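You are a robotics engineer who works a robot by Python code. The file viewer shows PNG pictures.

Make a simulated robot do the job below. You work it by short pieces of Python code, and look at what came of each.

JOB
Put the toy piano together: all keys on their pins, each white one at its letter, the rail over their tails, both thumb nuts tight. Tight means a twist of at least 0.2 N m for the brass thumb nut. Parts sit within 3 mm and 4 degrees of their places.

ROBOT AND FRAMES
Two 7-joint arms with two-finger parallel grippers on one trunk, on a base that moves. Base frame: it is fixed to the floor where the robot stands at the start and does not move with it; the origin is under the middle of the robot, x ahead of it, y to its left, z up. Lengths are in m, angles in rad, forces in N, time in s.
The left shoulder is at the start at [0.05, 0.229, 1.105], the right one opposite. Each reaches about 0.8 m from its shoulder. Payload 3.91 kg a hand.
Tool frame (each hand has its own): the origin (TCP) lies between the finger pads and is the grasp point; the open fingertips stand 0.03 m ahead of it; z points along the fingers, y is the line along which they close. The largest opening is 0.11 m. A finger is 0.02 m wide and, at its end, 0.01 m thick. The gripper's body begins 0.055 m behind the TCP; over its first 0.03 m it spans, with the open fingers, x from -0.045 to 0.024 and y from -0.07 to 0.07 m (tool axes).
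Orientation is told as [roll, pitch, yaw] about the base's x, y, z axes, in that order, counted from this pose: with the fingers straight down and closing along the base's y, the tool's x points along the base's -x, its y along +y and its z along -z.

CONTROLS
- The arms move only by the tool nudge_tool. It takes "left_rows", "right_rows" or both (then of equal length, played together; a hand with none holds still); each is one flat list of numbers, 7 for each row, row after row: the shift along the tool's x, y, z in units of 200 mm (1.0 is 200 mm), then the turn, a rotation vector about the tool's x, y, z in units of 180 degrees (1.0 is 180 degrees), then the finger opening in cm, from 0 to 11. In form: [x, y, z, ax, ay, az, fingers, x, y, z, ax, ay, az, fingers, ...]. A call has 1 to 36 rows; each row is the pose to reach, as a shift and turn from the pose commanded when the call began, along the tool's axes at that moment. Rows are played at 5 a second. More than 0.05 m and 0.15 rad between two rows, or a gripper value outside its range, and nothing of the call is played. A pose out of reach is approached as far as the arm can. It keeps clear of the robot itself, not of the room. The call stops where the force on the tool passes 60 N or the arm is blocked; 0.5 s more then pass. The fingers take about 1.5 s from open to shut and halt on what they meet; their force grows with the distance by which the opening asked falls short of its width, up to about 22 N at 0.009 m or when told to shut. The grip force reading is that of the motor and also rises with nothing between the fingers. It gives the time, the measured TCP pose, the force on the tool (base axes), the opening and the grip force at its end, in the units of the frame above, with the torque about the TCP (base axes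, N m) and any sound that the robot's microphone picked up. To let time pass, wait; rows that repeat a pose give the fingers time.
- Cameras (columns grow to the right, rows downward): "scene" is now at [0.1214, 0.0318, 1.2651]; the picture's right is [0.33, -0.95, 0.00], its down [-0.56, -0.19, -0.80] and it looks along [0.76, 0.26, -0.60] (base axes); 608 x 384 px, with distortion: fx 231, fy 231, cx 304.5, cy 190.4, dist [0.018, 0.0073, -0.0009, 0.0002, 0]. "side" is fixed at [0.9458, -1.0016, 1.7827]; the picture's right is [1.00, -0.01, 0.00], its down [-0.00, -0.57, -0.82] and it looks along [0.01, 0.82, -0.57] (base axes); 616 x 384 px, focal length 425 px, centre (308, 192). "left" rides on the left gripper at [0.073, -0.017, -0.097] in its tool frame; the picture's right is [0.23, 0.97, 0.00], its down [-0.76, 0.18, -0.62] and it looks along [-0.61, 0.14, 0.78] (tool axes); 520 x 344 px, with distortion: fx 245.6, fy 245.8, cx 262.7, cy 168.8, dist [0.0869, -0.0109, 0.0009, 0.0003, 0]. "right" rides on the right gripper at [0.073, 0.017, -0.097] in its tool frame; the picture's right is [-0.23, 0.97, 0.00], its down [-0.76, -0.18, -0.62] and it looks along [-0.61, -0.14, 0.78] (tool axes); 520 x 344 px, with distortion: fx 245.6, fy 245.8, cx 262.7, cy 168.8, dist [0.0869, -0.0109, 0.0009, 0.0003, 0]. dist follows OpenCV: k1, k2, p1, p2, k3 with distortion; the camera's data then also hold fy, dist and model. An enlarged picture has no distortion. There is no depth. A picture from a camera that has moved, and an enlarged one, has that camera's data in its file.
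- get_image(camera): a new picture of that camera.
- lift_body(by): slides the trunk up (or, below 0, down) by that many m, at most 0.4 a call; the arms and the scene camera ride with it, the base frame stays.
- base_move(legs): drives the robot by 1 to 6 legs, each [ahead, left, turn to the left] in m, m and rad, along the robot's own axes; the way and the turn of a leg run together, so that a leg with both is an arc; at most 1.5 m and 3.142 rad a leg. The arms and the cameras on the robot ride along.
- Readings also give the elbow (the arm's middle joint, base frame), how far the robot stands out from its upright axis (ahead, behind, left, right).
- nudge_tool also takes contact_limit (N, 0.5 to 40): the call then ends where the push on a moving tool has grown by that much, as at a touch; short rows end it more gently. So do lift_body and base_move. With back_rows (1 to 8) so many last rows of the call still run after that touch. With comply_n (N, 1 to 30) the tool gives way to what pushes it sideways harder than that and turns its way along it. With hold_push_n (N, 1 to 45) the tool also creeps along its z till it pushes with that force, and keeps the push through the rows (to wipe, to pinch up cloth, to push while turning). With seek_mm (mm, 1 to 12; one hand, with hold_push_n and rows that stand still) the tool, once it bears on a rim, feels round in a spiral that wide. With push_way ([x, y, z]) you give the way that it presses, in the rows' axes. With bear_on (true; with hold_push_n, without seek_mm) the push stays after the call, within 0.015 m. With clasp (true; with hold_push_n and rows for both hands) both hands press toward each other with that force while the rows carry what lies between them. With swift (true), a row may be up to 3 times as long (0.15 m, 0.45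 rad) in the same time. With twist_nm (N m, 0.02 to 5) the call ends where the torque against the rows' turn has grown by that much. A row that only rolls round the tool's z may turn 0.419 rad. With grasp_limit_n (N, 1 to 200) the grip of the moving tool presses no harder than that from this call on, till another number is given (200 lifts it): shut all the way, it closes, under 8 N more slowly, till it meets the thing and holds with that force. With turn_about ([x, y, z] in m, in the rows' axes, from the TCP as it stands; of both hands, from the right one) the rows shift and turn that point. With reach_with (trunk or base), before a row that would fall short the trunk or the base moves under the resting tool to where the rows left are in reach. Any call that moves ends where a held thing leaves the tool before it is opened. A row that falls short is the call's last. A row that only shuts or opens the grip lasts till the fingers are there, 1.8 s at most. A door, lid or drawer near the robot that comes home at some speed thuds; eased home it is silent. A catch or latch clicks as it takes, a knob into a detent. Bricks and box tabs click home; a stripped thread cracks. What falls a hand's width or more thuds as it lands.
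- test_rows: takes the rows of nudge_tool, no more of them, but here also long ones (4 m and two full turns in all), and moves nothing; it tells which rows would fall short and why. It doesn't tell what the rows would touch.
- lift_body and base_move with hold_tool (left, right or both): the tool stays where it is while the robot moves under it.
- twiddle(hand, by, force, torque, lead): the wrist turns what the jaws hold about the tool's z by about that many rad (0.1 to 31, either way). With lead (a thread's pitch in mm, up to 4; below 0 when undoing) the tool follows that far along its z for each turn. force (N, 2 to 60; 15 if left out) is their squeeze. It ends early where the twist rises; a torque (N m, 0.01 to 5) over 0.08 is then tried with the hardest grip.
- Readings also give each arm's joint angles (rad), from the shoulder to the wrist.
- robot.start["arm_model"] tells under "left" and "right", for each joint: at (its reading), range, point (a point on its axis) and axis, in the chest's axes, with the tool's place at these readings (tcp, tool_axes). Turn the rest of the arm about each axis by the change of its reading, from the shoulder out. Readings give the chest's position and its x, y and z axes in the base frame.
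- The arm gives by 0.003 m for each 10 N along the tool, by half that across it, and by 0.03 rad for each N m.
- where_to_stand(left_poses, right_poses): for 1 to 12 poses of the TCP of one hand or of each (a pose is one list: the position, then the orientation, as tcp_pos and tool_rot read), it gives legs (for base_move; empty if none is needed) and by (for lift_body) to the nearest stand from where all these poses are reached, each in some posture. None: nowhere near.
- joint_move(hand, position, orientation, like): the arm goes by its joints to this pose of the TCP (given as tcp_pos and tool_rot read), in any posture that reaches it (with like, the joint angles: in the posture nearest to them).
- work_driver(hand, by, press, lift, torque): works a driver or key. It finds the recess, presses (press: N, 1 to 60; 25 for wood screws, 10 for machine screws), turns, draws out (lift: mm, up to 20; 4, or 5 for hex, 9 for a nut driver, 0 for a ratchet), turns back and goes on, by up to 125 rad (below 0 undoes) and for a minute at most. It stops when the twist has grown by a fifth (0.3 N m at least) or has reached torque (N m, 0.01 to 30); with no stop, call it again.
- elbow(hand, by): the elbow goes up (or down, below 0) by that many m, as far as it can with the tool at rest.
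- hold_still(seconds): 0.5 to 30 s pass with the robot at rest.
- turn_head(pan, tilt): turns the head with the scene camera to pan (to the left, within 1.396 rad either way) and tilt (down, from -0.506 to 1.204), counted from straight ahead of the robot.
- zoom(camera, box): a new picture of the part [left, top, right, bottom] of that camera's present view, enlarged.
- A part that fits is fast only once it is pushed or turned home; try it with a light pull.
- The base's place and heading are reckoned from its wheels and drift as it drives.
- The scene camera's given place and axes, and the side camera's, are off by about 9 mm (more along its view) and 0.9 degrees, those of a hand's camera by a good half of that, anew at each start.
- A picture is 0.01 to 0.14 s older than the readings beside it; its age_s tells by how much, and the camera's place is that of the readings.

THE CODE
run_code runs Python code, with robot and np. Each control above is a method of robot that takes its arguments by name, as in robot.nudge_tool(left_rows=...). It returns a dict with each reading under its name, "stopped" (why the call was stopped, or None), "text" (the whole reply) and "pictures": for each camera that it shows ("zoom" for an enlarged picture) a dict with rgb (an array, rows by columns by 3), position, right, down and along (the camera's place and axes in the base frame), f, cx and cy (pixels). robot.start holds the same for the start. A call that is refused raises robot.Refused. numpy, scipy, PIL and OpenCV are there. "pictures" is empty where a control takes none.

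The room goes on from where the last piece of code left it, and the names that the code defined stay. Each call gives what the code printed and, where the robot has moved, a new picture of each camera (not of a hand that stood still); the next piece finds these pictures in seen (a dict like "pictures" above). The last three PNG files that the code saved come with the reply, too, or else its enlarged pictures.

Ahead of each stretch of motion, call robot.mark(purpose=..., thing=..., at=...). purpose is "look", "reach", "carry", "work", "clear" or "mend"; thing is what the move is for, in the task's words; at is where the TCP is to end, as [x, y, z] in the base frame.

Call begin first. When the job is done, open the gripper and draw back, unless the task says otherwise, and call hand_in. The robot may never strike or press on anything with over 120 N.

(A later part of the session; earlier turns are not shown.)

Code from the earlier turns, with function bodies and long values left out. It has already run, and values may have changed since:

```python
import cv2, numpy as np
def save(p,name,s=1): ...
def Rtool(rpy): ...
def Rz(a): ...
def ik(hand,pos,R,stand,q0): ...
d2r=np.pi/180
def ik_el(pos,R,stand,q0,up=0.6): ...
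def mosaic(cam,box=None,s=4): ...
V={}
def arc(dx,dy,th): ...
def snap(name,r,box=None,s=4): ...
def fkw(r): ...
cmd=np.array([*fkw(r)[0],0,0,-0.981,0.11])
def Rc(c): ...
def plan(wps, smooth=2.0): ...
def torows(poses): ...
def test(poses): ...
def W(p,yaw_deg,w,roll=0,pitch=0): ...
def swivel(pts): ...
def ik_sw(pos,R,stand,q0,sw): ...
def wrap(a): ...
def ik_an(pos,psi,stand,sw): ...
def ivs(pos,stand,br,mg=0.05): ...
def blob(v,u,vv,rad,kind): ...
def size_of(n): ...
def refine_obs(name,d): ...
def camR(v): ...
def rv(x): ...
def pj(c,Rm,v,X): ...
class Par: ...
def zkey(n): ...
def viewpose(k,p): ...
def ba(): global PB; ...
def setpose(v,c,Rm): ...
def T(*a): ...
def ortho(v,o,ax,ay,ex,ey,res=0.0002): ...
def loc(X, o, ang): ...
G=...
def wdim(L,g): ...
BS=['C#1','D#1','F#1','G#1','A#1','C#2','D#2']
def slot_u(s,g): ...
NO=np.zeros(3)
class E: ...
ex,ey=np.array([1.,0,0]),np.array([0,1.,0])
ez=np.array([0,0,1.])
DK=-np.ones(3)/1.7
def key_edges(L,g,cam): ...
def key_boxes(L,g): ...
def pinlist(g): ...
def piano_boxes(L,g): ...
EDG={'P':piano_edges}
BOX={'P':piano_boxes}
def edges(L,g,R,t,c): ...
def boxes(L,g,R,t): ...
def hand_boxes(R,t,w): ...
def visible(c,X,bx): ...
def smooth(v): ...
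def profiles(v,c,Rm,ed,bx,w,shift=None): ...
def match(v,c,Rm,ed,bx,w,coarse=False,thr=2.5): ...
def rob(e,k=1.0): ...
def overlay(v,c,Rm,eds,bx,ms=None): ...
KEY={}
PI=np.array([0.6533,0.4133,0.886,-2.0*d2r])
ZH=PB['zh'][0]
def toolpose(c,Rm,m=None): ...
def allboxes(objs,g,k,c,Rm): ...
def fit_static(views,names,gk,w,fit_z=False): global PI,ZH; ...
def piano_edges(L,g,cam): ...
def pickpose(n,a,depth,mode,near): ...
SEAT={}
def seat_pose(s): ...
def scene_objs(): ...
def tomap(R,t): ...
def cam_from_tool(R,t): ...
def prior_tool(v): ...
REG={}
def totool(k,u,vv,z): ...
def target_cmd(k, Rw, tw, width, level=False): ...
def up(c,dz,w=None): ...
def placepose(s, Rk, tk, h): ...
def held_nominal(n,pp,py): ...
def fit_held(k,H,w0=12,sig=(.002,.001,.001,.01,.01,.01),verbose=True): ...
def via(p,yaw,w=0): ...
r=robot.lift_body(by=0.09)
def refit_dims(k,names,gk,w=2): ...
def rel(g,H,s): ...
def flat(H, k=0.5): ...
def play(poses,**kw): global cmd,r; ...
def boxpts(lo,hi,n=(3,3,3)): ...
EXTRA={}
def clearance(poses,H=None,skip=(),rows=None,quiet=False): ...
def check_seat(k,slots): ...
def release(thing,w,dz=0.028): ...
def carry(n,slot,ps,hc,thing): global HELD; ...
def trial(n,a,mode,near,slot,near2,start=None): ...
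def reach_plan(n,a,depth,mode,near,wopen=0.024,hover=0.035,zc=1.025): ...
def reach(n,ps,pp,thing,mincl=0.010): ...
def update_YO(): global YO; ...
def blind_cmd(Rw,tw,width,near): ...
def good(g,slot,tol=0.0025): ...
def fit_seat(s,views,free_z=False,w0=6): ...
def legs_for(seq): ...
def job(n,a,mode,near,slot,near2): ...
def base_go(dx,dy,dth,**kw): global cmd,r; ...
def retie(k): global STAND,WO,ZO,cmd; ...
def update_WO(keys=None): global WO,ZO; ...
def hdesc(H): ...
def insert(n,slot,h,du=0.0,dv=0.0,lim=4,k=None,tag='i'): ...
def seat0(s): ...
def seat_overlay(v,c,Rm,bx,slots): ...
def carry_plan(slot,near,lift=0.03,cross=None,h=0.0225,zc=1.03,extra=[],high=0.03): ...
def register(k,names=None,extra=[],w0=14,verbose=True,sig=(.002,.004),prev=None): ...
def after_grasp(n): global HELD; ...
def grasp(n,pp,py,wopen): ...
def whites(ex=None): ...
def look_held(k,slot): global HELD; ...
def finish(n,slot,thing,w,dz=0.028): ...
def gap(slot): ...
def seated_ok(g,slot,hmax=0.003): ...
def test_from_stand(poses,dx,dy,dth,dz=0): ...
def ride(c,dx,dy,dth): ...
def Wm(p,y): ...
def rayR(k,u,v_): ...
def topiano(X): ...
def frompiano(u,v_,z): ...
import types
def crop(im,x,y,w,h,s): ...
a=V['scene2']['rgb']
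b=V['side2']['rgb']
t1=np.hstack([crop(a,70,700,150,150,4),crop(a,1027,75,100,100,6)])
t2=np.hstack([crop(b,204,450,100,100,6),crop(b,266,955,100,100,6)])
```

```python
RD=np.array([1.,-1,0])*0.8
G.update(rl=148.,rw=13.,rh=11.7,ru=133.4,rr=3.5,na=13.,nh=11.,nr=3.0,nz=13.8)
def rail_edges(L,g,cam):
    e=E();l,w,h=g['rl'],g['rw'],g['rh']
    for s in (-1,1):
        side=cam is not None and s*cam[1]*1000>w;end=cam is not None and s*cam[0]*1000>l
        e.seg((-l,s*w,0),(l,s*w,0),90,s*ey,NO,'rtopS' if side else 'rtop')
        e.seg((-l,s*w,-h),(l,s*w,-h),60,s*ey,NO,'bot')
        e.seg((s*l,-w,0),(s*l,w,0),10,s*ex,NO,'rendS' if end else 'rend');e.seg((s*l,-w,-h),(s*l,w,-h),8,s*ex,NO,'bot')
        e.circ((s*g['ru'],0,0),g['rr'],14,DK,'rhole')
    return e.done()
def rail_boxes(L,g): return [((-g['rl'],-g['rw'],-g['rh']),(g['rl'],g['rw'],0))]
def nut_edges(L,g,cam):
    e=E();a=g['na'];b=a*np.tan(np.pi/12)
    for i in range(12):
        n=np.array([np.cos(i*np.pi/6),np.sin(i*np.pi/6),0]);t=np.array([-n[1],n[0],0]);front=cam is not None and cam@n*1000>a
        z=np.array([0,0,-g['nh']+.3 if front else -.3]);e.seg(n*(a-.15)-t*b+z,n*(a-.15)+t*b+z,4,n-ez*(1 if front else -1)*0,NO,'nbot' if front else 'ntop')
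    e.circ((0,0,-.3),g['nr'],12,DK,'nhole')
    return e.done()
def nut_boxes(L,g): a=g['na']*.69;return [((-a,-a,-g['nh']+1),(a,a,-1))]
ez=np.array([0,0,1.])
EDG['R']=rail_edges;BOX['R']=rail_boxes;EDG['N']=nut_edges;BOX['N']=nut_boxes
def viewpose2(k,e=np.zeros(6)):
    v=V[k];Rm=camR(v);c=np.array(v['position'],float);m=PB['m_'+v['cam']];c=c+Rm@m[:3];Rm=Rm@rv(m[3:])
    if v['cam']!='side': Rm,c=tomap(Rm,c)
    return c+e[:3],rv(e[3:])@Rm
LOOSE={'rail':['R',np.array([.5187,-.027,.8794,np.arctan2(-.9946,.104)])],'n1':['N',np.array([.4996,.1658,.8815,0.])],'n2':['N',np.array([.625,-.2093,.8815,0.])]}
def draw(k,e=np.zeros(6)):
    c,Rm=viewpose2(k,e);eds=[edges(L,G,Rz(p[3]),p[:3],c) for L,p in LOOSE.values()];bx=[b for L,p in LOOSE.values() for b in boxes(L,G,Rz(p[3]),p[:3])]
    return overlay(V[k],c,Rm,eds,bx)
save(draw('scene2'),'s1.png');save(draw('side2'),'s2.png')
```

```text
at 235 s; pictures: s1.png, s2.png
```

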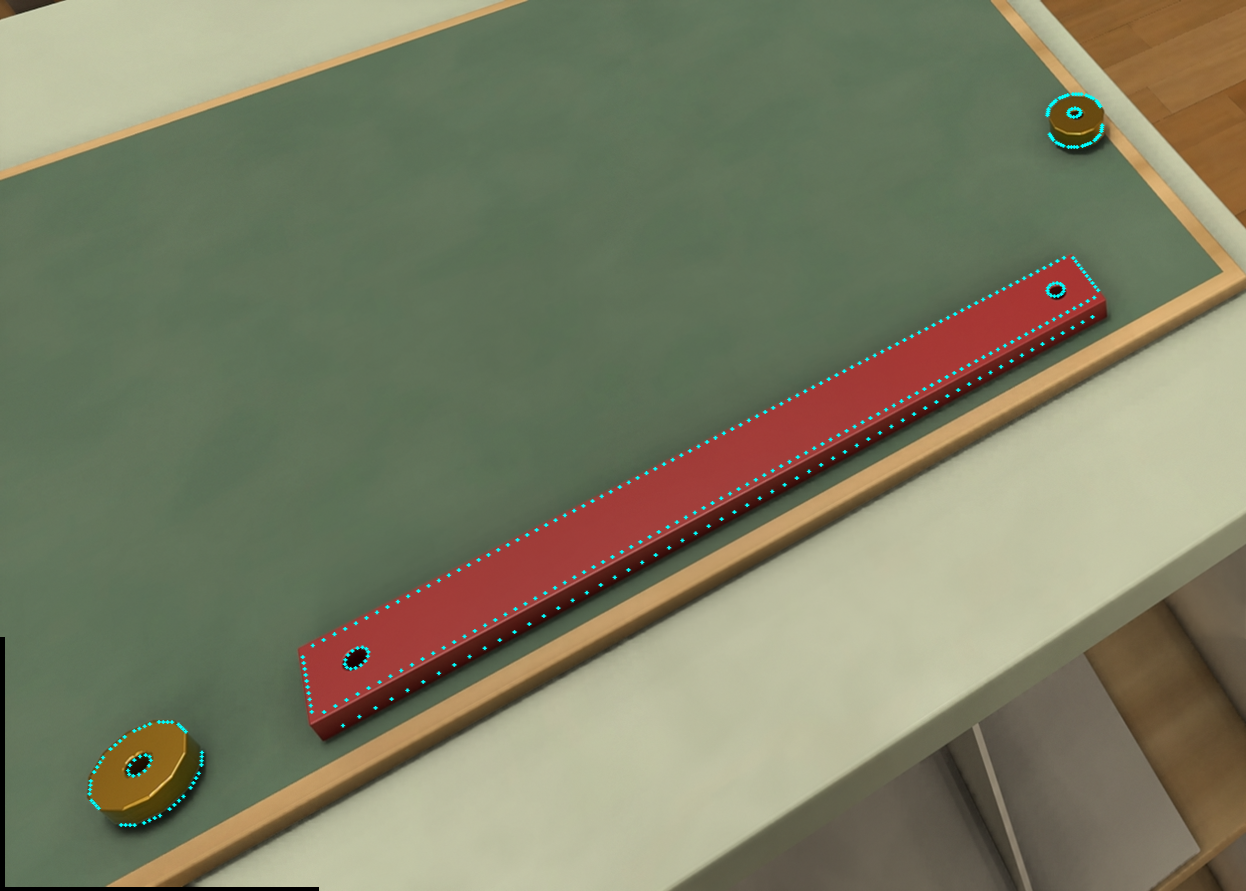

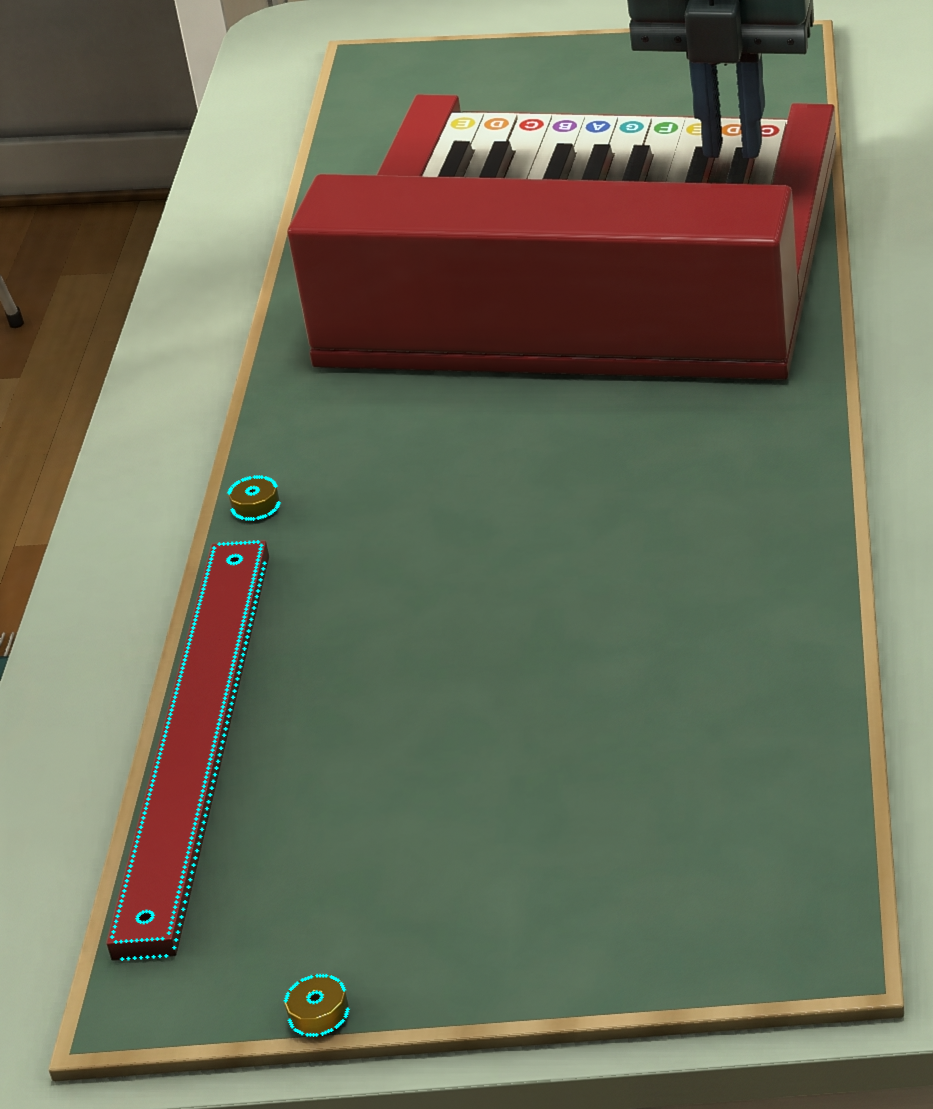

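```python
G.update(rl=149.,rw=15.,na=12.7,nh=10.3)
EV={'scene2':np.zeros(6),'side2':np.zeros(6)}
def fit_loose(views,gk,w,names=None,esig=None):
    M=[];names=names or list(LOOSE)
    bx0=[b for L,p in LOOSE.values() for b in boxes(L,G,Rz(p[3]),p[:3])]
    def vp(k,e):
        if V[k]['cam']=='left': return REG[k]['c']+e[:3],rv(e[3:])@REG[k]['Rm']
        return viewpose2(k,e)
    for k in views:
        c,Rm=vp(k,EV.setdefault(k,np.zeros(6)));bx=bx0+(hand_boxes(*toolpose(c,Rm),V[k]['r']['left_width']) if V[k]['cam']=='left' else [])
        for n in names:
            L,p=LOOSE[n];ed=edges(L,G,Rz(p[3]),p[:3],c);m=match(V[k],c,Rm,ed,bx,w)
            if len(m[0]): M.append((k,n,L,m,ed[4][m[0]],Rz(p[3]).T@(c-p[:3])))
    P=Par()
    for q in gk: P.add(q,G[q]/1000,0.002)
    for n in names: P.add('o'+n,LOOSE[n][1],[.002,.002,.0007,.3 if n[0]=='n' else .02])
    for k in views: P.add('e'+k,EV[k],{'side':[1e-5]*6,'scene':[.002]*3+[.003]*3,'left':[.001]*3+[.002]*3}[V[k]['cam']],mu=0)
    def fun(p,det=False):
        g={**G,**{q:p[q][0]*1000 for q in gk}};out=[]
        for k,n,L,m,tag,cl in M:
            c,Rm=vp(k,p['e'+k]);o=p['o'+n];X=EDG[L](L,g,cl)[0]@Rz(o[3]).T+o[:3]
            e=((pj(c,Rm,V[k],X[m[0]])-m[1])*m[2]).sum(1);out.append(e if det else rob(e,.5)*m[3]/.4*np.where(np.isin(tag,['rhole']),2,1))
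        return out if det else np.concatenate(out)
    p=P.solve(fun,max_nfev=10)
    for q in gk: G[q]=p[q][0]*1000
    for n in names: LOOSE[n][1]=p['o'+n]
    for k in views: EV[k]=p['e'+k]
    e=np.concatenate(fun(p,True));tg=np.concatenate([m[4] for m in M])
    print(len(e),{t:(int((tg==t).sum()),round(float(np.median(abs(e[tg==t]))),2)) for t in set(tg)},{q:round(G[q],2) for q in gk})
gk=['rl','rw','rh','ru','rr','na','nh','nr']
for w in (5,4,3,2,2): fit_loose(['scene2','side2'],gk,w)
print(LOOSE,EV)
a=draw('scene2',EV['scene2']);save(a,'s1.png')
b=draw('side2');save(np.vstack([np.hstack([crop(a,70,700,150,150,4),crop(a,1027,75,100,100,6)]),np.hstack([crop(b,204,450,100,100,6),crop(b,266,955,100,100,6)])]),'s2.png')
```

```text
824 {np.str_('nhole'): (48, 0.34), np.str_('rtopS'): (180, 0.07), np.str_('rhole'): (56, 0.22), np.str_('rtop'): (180, 0.06), np.str_('ntop'): (100, 0.2), np.str_('bot'): (128, 0.08), np.str_('rendS'): (10, 0.07), np.str_('nbot'): (92, 0.37), np.str_('rend'): (30, 0.11)} {'rl': np.float64(148.92), 'rw': np.float64(14.9), 'rh': np.float64(11.41), 'ru': np.float64(133.62), 'rr': np.float64(3.47), 'na': np.float64(12.68), 'nh': np.float64(11.34), 'nr': np.float64(3.12)}
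824 {np.str_('nhole'): (48, 0.39), np.str_('rtopS'): (180, 0.06), np.str_('rhole'): (56, 0.19), np.str_('rtop'): (180, 0.05), np.str_('ntop'): (100, 0.23), np.str_('bot'): (128, 0.07), np.str_('rendS'): (10, 0.07), np.str_('nbot'): (92, 0.36), np.str_('rend'): (30, 0.13)} {'rl': np.float64(148.91), 'rw': np.float64(14.9), 'rh': np.float64(11.41), 'ru': np.float64(133.62), 'rr': np.float64(3.53), 'na': np.float64(12.69), 'nh': np.float64(11.37), 'nr': np.float64(3.11)}
823 {np.str_('nhole'): (48, 0.4), np.str_('rtopS'): (180, 0.06), np.str_('rhole'): (56, 0.22), np.str_('rtop'): (180, 0.05), np.str_('ntop'): (100, 0.23), np.str_('bot'): (128, 0.07), np.str_('rendS'): (10, 0.09), np.str_('nbot'): (91, 0.37), np.str_('rend'): (30, 0.12)} {'rl': np.float64(148.91), 'rw': np.float64(14.9), 'rh': np.float64(11.41), 'ru': np.float64(133.65), 'rr': np.float64(3.53), 'na': np.float64(12.69), 'nh': np.float64(11.36), 'nr': np.float64(3.12)}
820 {np.str_('nhole'): (47, 0.37), np.str_('rtopS'): (180, 0.06), np.str_('rhole'): (56, 0.22), np.str_('rtop'): (180, 0.04), np.str_('ntop'): (100, 0.23), np.str_('bot'): (128, 0.07), np.str_('rendS'): (10, 0.09), np.str_('nbot'): (89, 0.34), np.str_('rend'): (30, 0.11)} {'rl': np.float64(148.93), 'rw': np.float64(14.9), 'rh': np.float64(11.42), 'ru': np.float64(133.67), 'rr': np.float64(3.53), 'na': np.float64(12.7), 'nh': np.float64(11.35), 'nr': np.float64(3.1)}
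820 {np.str_('nhole'): (47, 0.38), np.str_('rtopS'): (180, 0.06), np.str_('rhole'): (56, 0.22), np.str_('rtop'): (180, 0.05), np.str_('ntop'): (100, 0.21), np.str_('bot'): (128, 0.07), np.str_('rendS'): (10, 0.09), np.str_('nbot'): (89, 0.36), np.str_('rend'): (30, 0.1)} {'rl': np.float64(148.94), 'rw': np.float64(14.9), 'rh': np.float64(11.42), 'ru': np.float64(133.69), 'rr': np.float64(3.53), 'na': np.float64(12.7), 'nh': np.float64(11.35), 'nr': np.float64(3.11)}
{'rail': ['R', array([ 0.5183, -0.026 ,  0.8785, -1.467 ])], 'n1': ['N', array([0.4991, 0.1666, 0.8812, 0.0185])], 'n2': ['N', array([ 0.6246, -0.2086,  0.881 ,  0.025 ])]} {'scene2': array([ 0.0021, -0.001 ,  0.001 , -0.0007,  0.0036,  0.0057]), 'side2': array([-0.,  0.,  0., -0., -0., -0.])}
at 235 s; pictures: s1.png, s2.png
```

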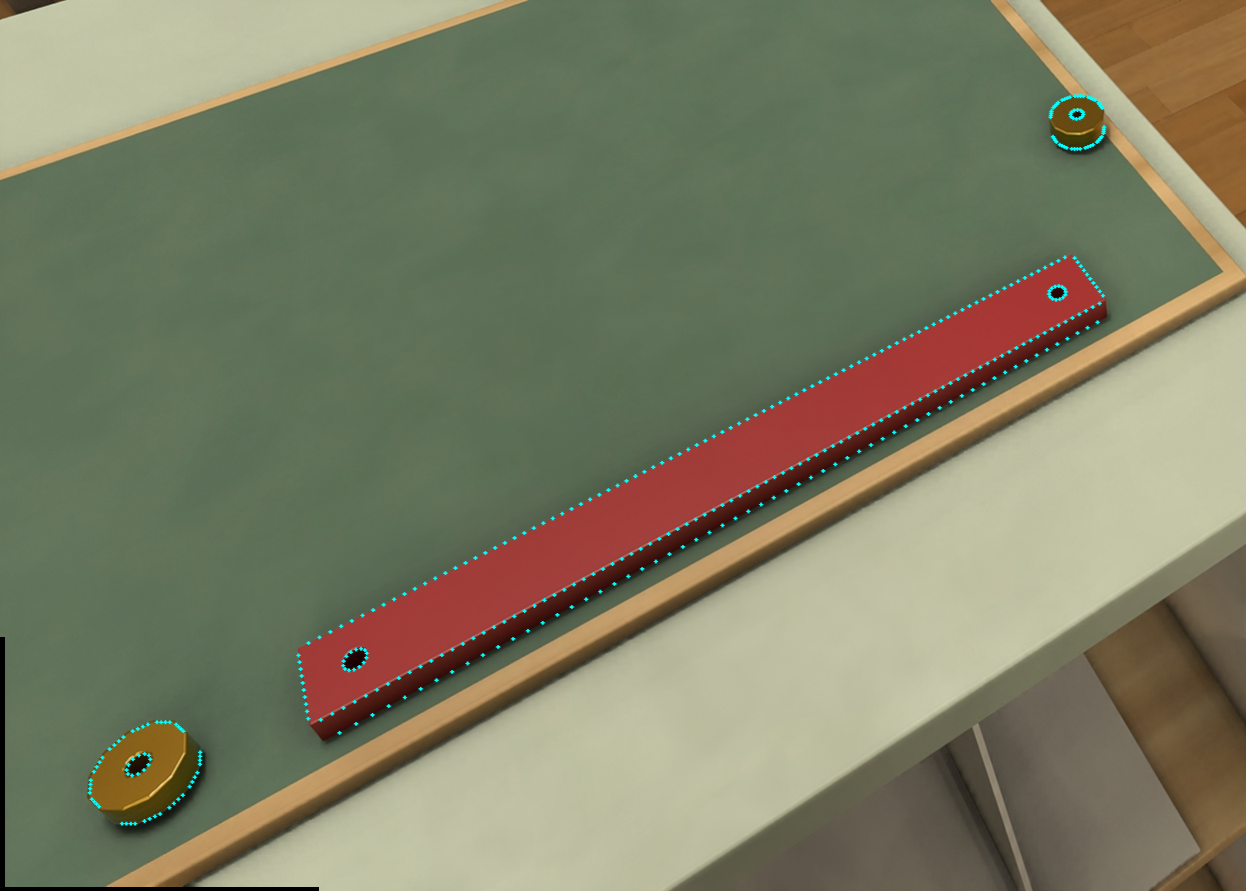

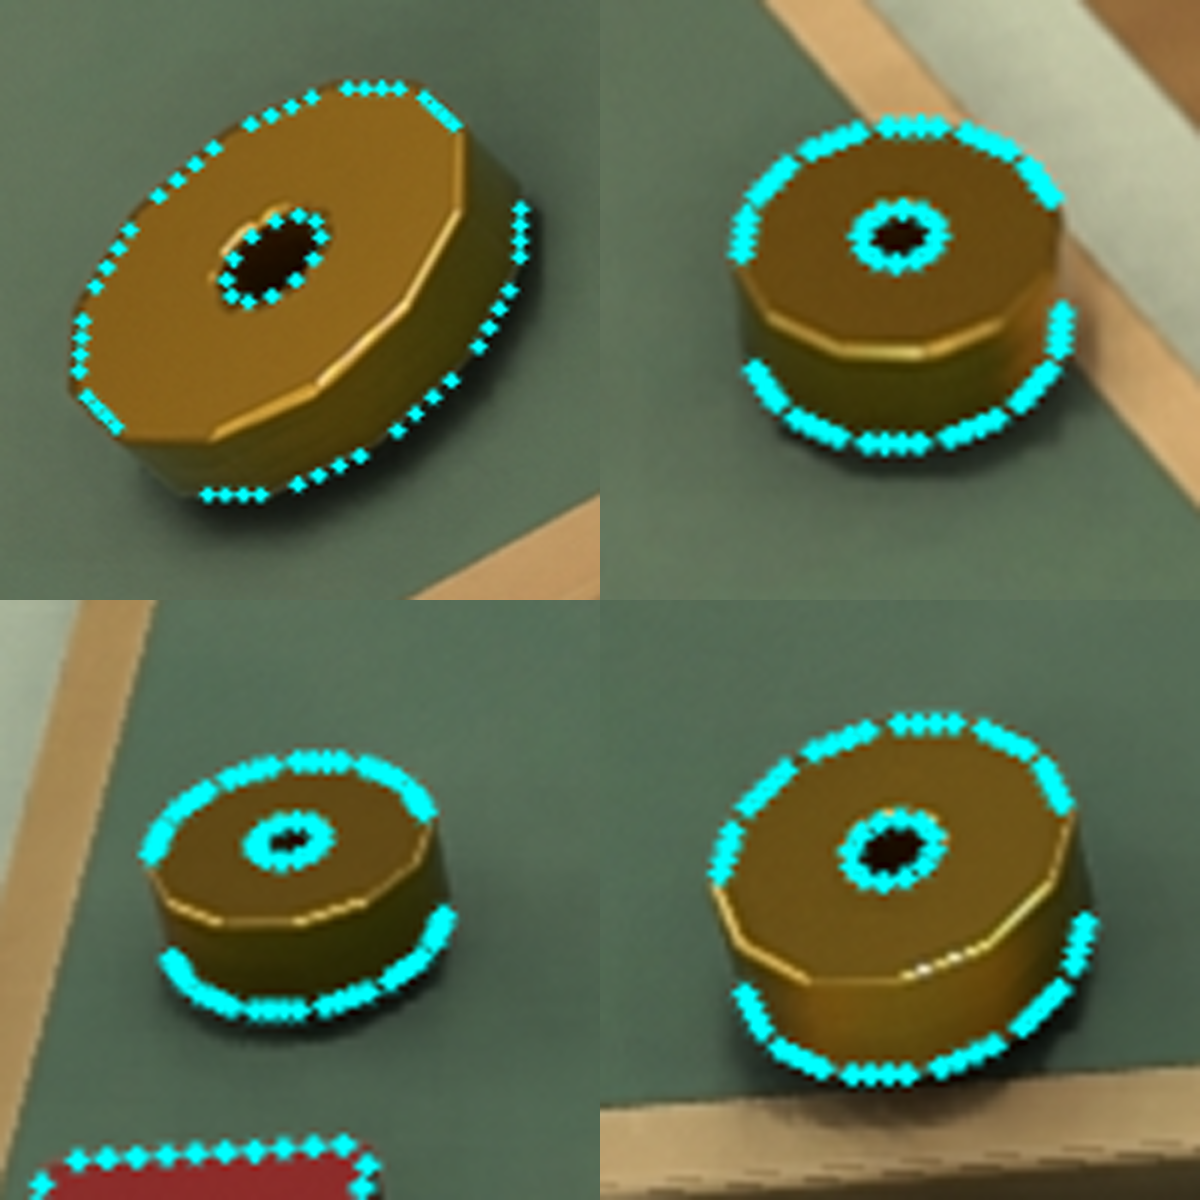

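```python
G['ru']=133.5
print({s:round(slot_u(s,G),1) for s in BS},G['su'])
def scene_objs():
    return [('P','P',Rz(PI[3]),PI[:3])]+[(n,L,Rz(p[2]),np.array([p[0],p[1],ZH])) for n,(L,p) in KEY.items()]+[(s,'k' if '#' in s else s[0],*SEAT[s]) for s in SEAT]+[(n,L,Rz(p[3]),p[:3]) for n,(L,p) in LOOSE.items()]
EXTRA.clear()
p=LOOSE['rail'][1];dirr=np.array([np.cos(p[3]),np.sin(p[3]),0]) # toward r2
for psi,off,pl in ((276,47,178),(96,-47,178),(276,-47,178)):
    pp=p[:3]+dirr*off/1000+[0,0,0.03-0.0075];py=psi*d2r+wrap(p[3]-psi*d2r) if psi==276 else psi*d2r+wrap(p[3]+np.pi-psi*d2r)
    hv=blind_cmd(Rtool([0,0,py]),pp+[0,0,.035],0.044,psi)
    e=blind_cmd(Rtool([0,0,PI[3]+np.pi]),frompiano(-47 if (off>0)==(psi==276) else 47,0,18+11.4+22.5),0.03,pl)
    c=cmd;m=c+(hv-c)*.3;m[2]=1.03
    t=robot.test_rows(left_rows=torows(np.array([up(c,.06),m,up(hv,.06),hv,up(hv,-.035),up(hv,.1),up(e,.09),e])));print(psi,off,pp,t['text'])
```

```text
{'C#1': 95.8, 'D#1': 68.7, 'F#1': 26.2, 'G#1': 0.0, 'A#1': -26.2, 'C#2': -68.7, 'D#2': -95.8} 133.39610474406985
276 47 [ 0.5232 -0.0728  0.901 ] left hand would fall short: row 3, 4, 5, 6 (row 3: joint 2, 7 at its end (1 is at the shoulder); short by 0.045 m and 0.017 rad; another posture of the arm reaches the last pose; with reach_with the robot looks for a place from which the rows are in reach)
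96 -47 [0.5134 0.0207 0.901 ] every row is in reach
276 -47 [0.5134 0.0207 0.901 ] left hand would fall short: row 4, 5, 6 (row 4: joint 2, 7 at its end (1 is at the shoulder); short by 0.061 m and 0.017 rad; another posture of the arm reaches the last pose; with reach_with the robot looks for a place from which the rows are in reach)
at 235 s; pictures: scene, side
```

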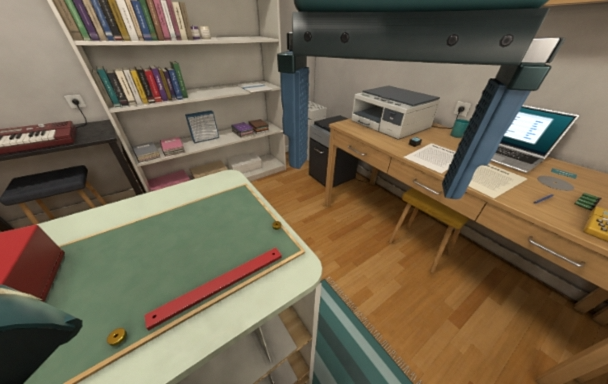

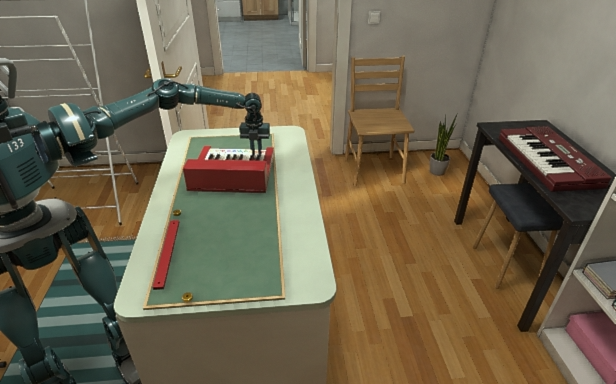

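```python
p=LOOSE['rail'][1];dirr=np.array([np.cos(p[3]),np.sin(p[3]),0])
pp=p[:3]-dirr*0.0465+[0,0,0.03-0.0070];py=(p[3]+np.pi)/d2r
hv=blind_cmd(Rtool([0,0,py*d2r]),pp+[0,0,.035],0.041,py);c=cmd
f1=np.clip((c[1]-0.44)/(c[1]-hv[1]),0.03,1);f2=np.clip((c[1]-0.24)/(c[1]-hv[1]),0,0.9)
m1=c+(hv-c)*f1;m1[2]=1.025;m1[5]=c[5]-0.25;m2=c+(hv-c)*f2;m2[2]=1.03
ps=plan([(m1,0.035),(m2,0.042),(hv,0.042)],2.5)
print(pp,py,len(ps))
ok=reach('rail',ps,pp,'rail')
if ok: V['scene3']=mosaic('scene',[95,205,305,355],6);V['scene3']['r']=V['hrail']['r'];save(V['scene3']['rgb'],'s3.png')
```

```text
[0.5135 0.0202 0.9015] 95.94953445023667 25
1:23 2:33 3:53 4:46 5:30 6:26 7:26 8:27 9:27 10:28 11:29 12:31 13:42 14:57 15:72 16:87 17:95 18:81 19:69 20:59 21:50 22:41 23:33 24:28 25:27
25 rows: every row is in reach
stopped: None | time_s=240.7 tcp_pos=[0.5129, 0.0209, 0.9366] tool_rot=[0.001, -0.002, 1.674] ft_force=[-0.2, 0.1, 0.0] wrist_torque=[0.02, 0.01, -0.03] width=0.0415 grasp_force=0.0 joint angles=[1.035, 1.491, -1.288, 2.311, -1.773, 1.415, 0.209] elbow=[0.5245, 0.3166, 1.1786]
hrail n 137 med 0.26 | tool-prior mm [-0.46  0.46 -2.31] deg [ 0.42 -0.72  0.19] | tool-cmd mm [-1.02  0.3   0.19] deg [ 0.55 -0.66  0.02] | sd [0.32 0.46 0.18] [0.11 0.12 0.02]
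at 241 s; pictures: scene, left, side, s2.png, s3.png
```

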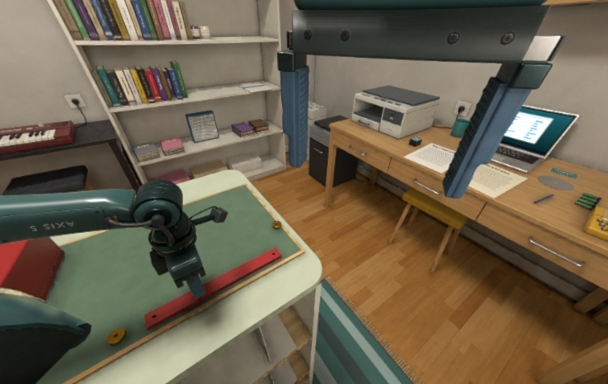

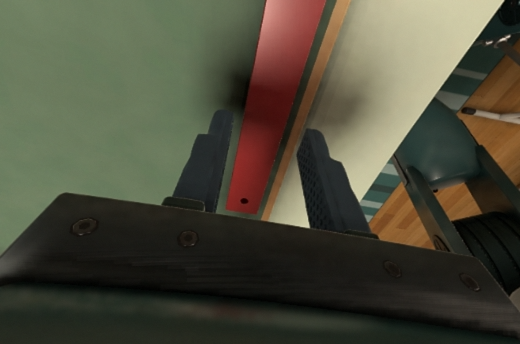

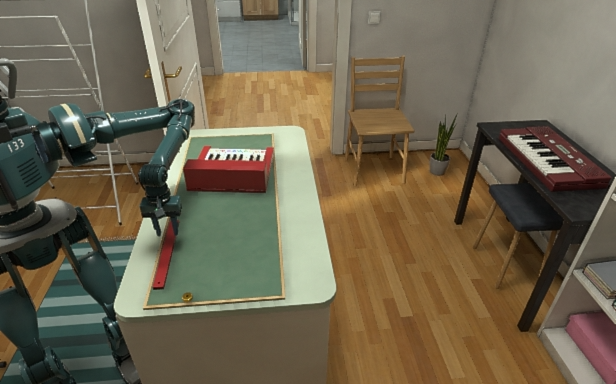

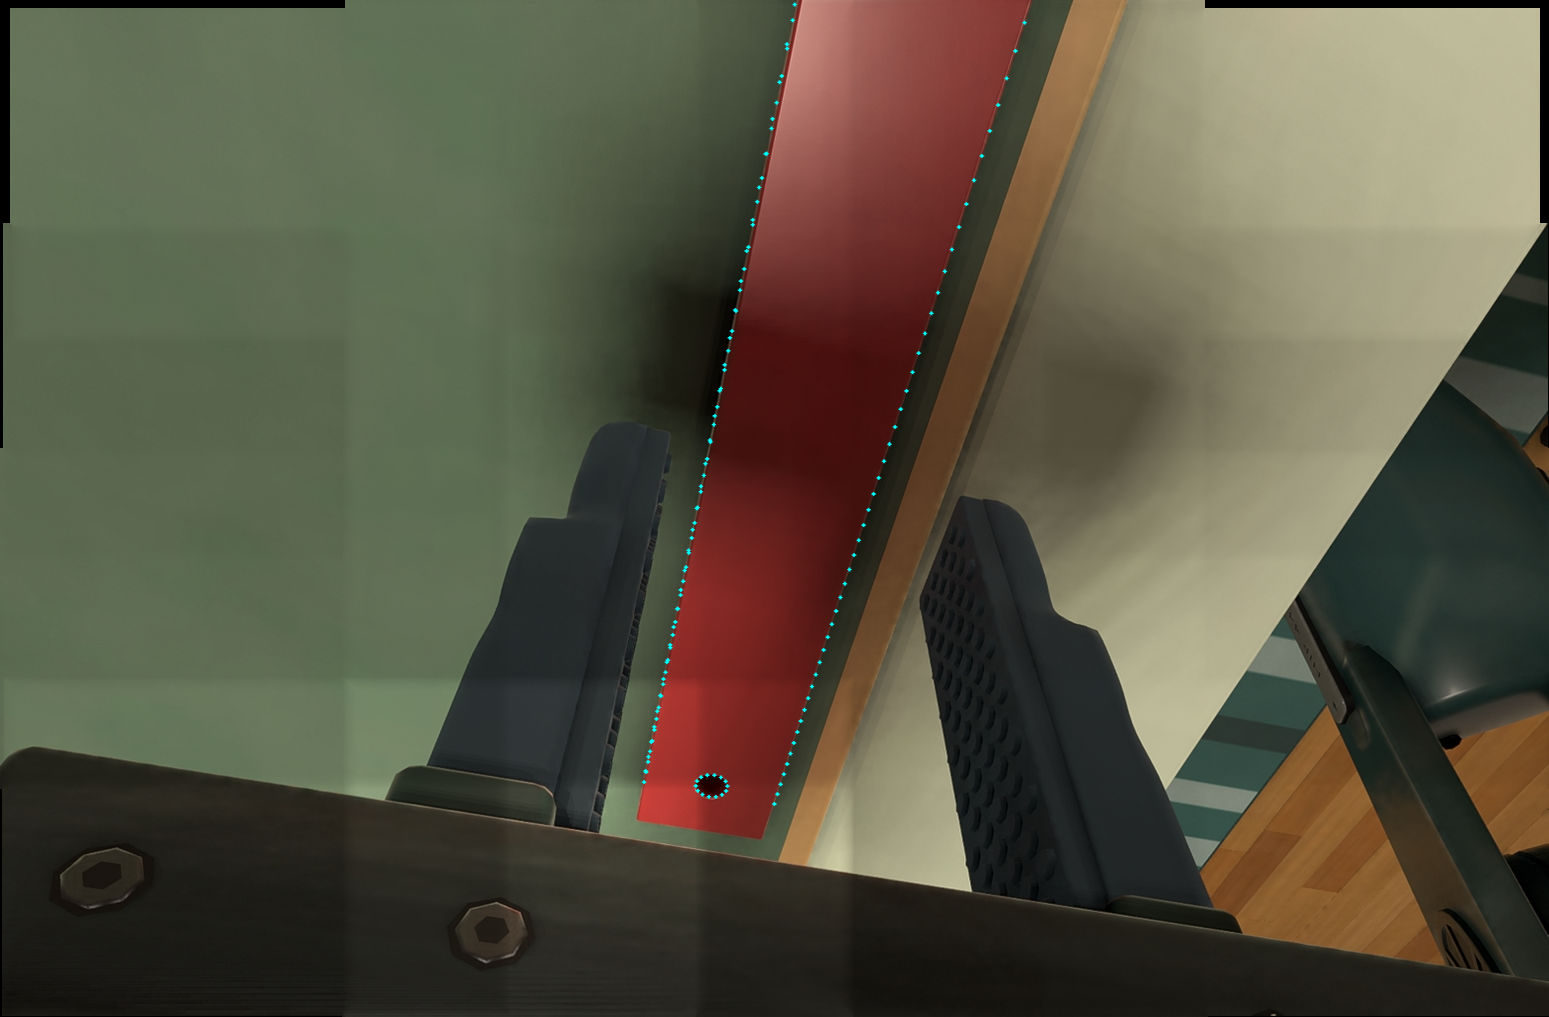

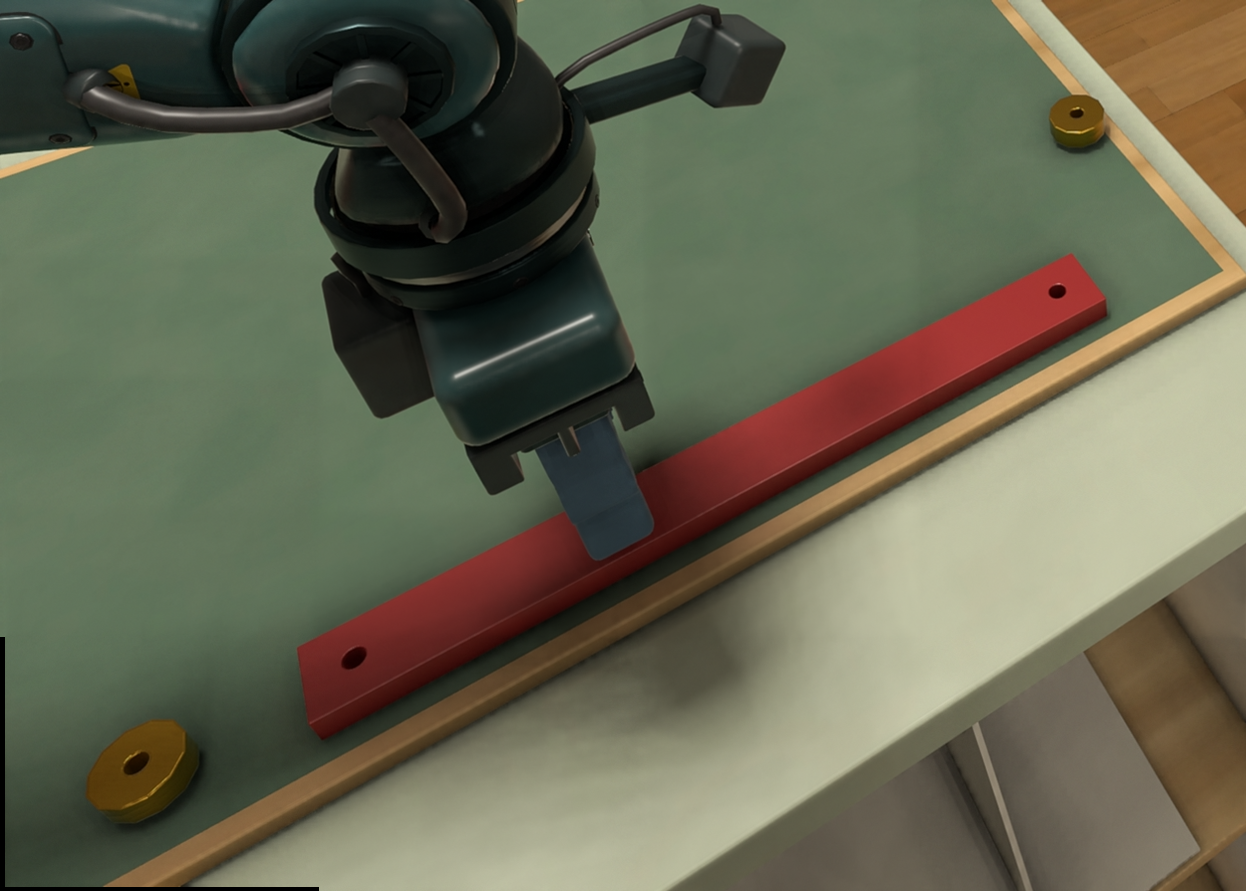

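```python
def rail_edges(L,g,cam):
    e=E();l,w,h=g['rl'],g['rw'],g['rh']
    for s in (-1,1):
        side=cam is not None and s*cam[1]*1000>w;end=cam is not None and s*cam[0]*1000>l
        graze=side and (s*cam[1]*1000-w)/(cam[2]*1000)<0.08
        if not graze: e.seg((-l,s*w,0),(l,s*w,0),90,s*ey,NO,'rtopS' if side else 'rtop')
        if side: e.seg((-l,s*w,-h),(l,s*w,-h),60 if not graze else 90,s*ey,NO,'rbot')
        e.seg((s*l,-w,0),(s*l,w,0),10,s*ex,NO,'rendS' if end else 'rend')
        if end: e.seg((s*l,-w,-h),(s*l,w,-h),8,s*ex,NO,'rbot')
        e.circ((s*g['ru'],0,0),g['rr'],14,DK,'rhole')
    return e.done()
EDG['R']=rail_edges
def hand_boxes(R,t,w):
    o=[]
    for s in (-1,1):
        for z0,z1,th in ((0,.0315,.012),(-.06,0.008,.021)):
            y=sorted([s*(w/2-.0008),s*(w/2+th)]);o.append((R,t,np.array([-.0112,y[0],z0]),np.array([.0112,y[1],z1])))
    o.append((R,t,np.array([-.045,-.09,-.09]),np.array([.0245,.09,-.0545])));return o
v=V['hrail']
for rw in (14.9,15.0):
    G['rw']=rw;g=register('hrail',names=['rail'],sig=(.0015,.002));print(g['t'],g['R'].T@(LOOSE['rail'][1][:3]-g['t']))
a=overlay(v,g['c'],g['Rm'],g['eds'],g['bx']);save(np.hstack([crop(a,760,0,300,300,2),crop(a,560,600,300,300,2)]),'s2.png')
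print(r['left_tcp_pos'],cmd)
```

```text
hrail n 113 med 0.25 | tool-prior mm [ 0.54 -0.08 -1.3 ] deg [ 0.18 -0.05  0.22] | tool-cmd mm [-0.03 -0.24  1.2 ] deg [0.31 0.01 0.05] | sd [0.33 0.38 0.16] [0.08 0.11 0.02]
[0.5135 0.02   0.9359] [ 0.0466 -0.0002  0.0571]
hrail n 114 med 0.27 | tool-prior mm [ 0.76 -1.06 -0.29] deg [ 0.16 -0.05  0.23] | tool-cmd mm [ 0.2  -1.22  2.21] deg [0.3  0.   0.06] | sd [0.33 0.38 0.16] [0.08 0.11 0.02]
[0.5137 0.019  0.9369] [ 0.0456 -0.0001  0.0581]
[0.5129, 0.0209, 0.9366] [ 0.5136  0.0217  0.9347 -0.      0.      1.677   0.041 ]
at 241 s; pictures: s2.png
```

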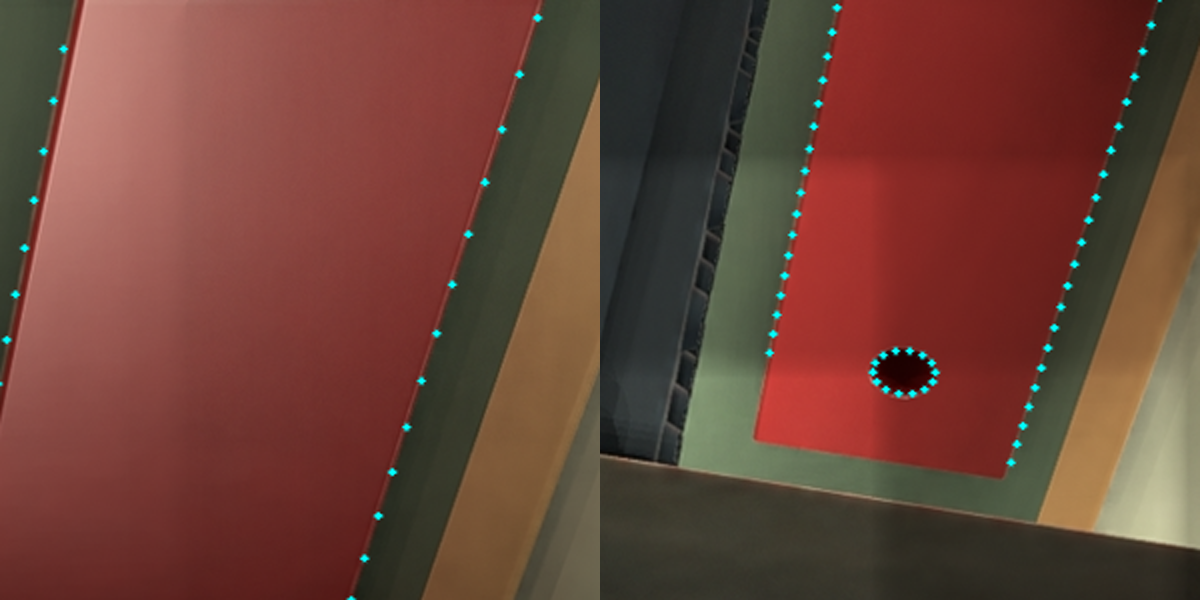

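```python
G['rw']=14.95;g=register('hrail',names=['rail'],sig=(.001,.0012))
gc=target_cmd('hrail',Rtool([0,0,py*d2r]),pp,0.041);print(gc)
ps=plan([(up(gc,0.018),0.02),(gc,0.012)],1.5);cl=clearance(ps)
if min(cl)[0]>0.0015:
    play(np.vstack([ps,up(gc,0,0.0)]))
    v=snap('grail',r,[60,0,460,260],4)
    g=register('grail',names=['rail'],sig=(.0007,.002),prev='hrail',w0=10);save(overlay(v,g['c'],g['Rm'],g['eds'],g['bx']),'s2.png')
    V['scene4']=mosaic('scene',[95,205,305,355],6);V['scene4']['r']=v['r'];save(V['scene4']['rgb'],'s3.png')
```

```text
hrail n 113 med 0.29 | tool-prior mm [ 0.68 -0.41 -0.77] deg [ 0.1  -0.02  0.23] | tool-cmd mm [ 0.11 -0.57  1.73] deg [0.23 0.03 0.06] | sd [0.2  0.28 0.14] [0.06 0.07 0.01]
[ 0.5135  0.0223  0.8998 -0.004  -0.0006  1.6807  0.041 ]
1:21 2:8finger-rail 3:6finger-rail 4:2finger-mat
stopped: None | time_s=242.5 tcp_pos=[0.5131, 0.0222, 0.9015] tool_rot=[-0.009, 0.004, 1.674] ft_force=[0.8, -0.3, -0.2] wrist_torque=[-0.03, -0.01, 0.02] width=0.0291 grasp_force=21.9 joint angles=[0.96, 1.463, -1.339, 2.279, -1.878, 1.33, 0.229] elbow=[0.5276, 0.3133, 1.1691]
grail n 48 med 0.11 | tool-prior mm [0.34 0.02 0.93] deg [ 0.02 -0.03  0.14] | tool-cmd mm [ 0.29 -0.24  2.88] deg [ 0.22 -0.23  0.06] | sd [0.26 0.7  0.11] [0.1  0.11 0.03]
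at 243 s; pictures: scene, left, side, s2.png, s3.png
```

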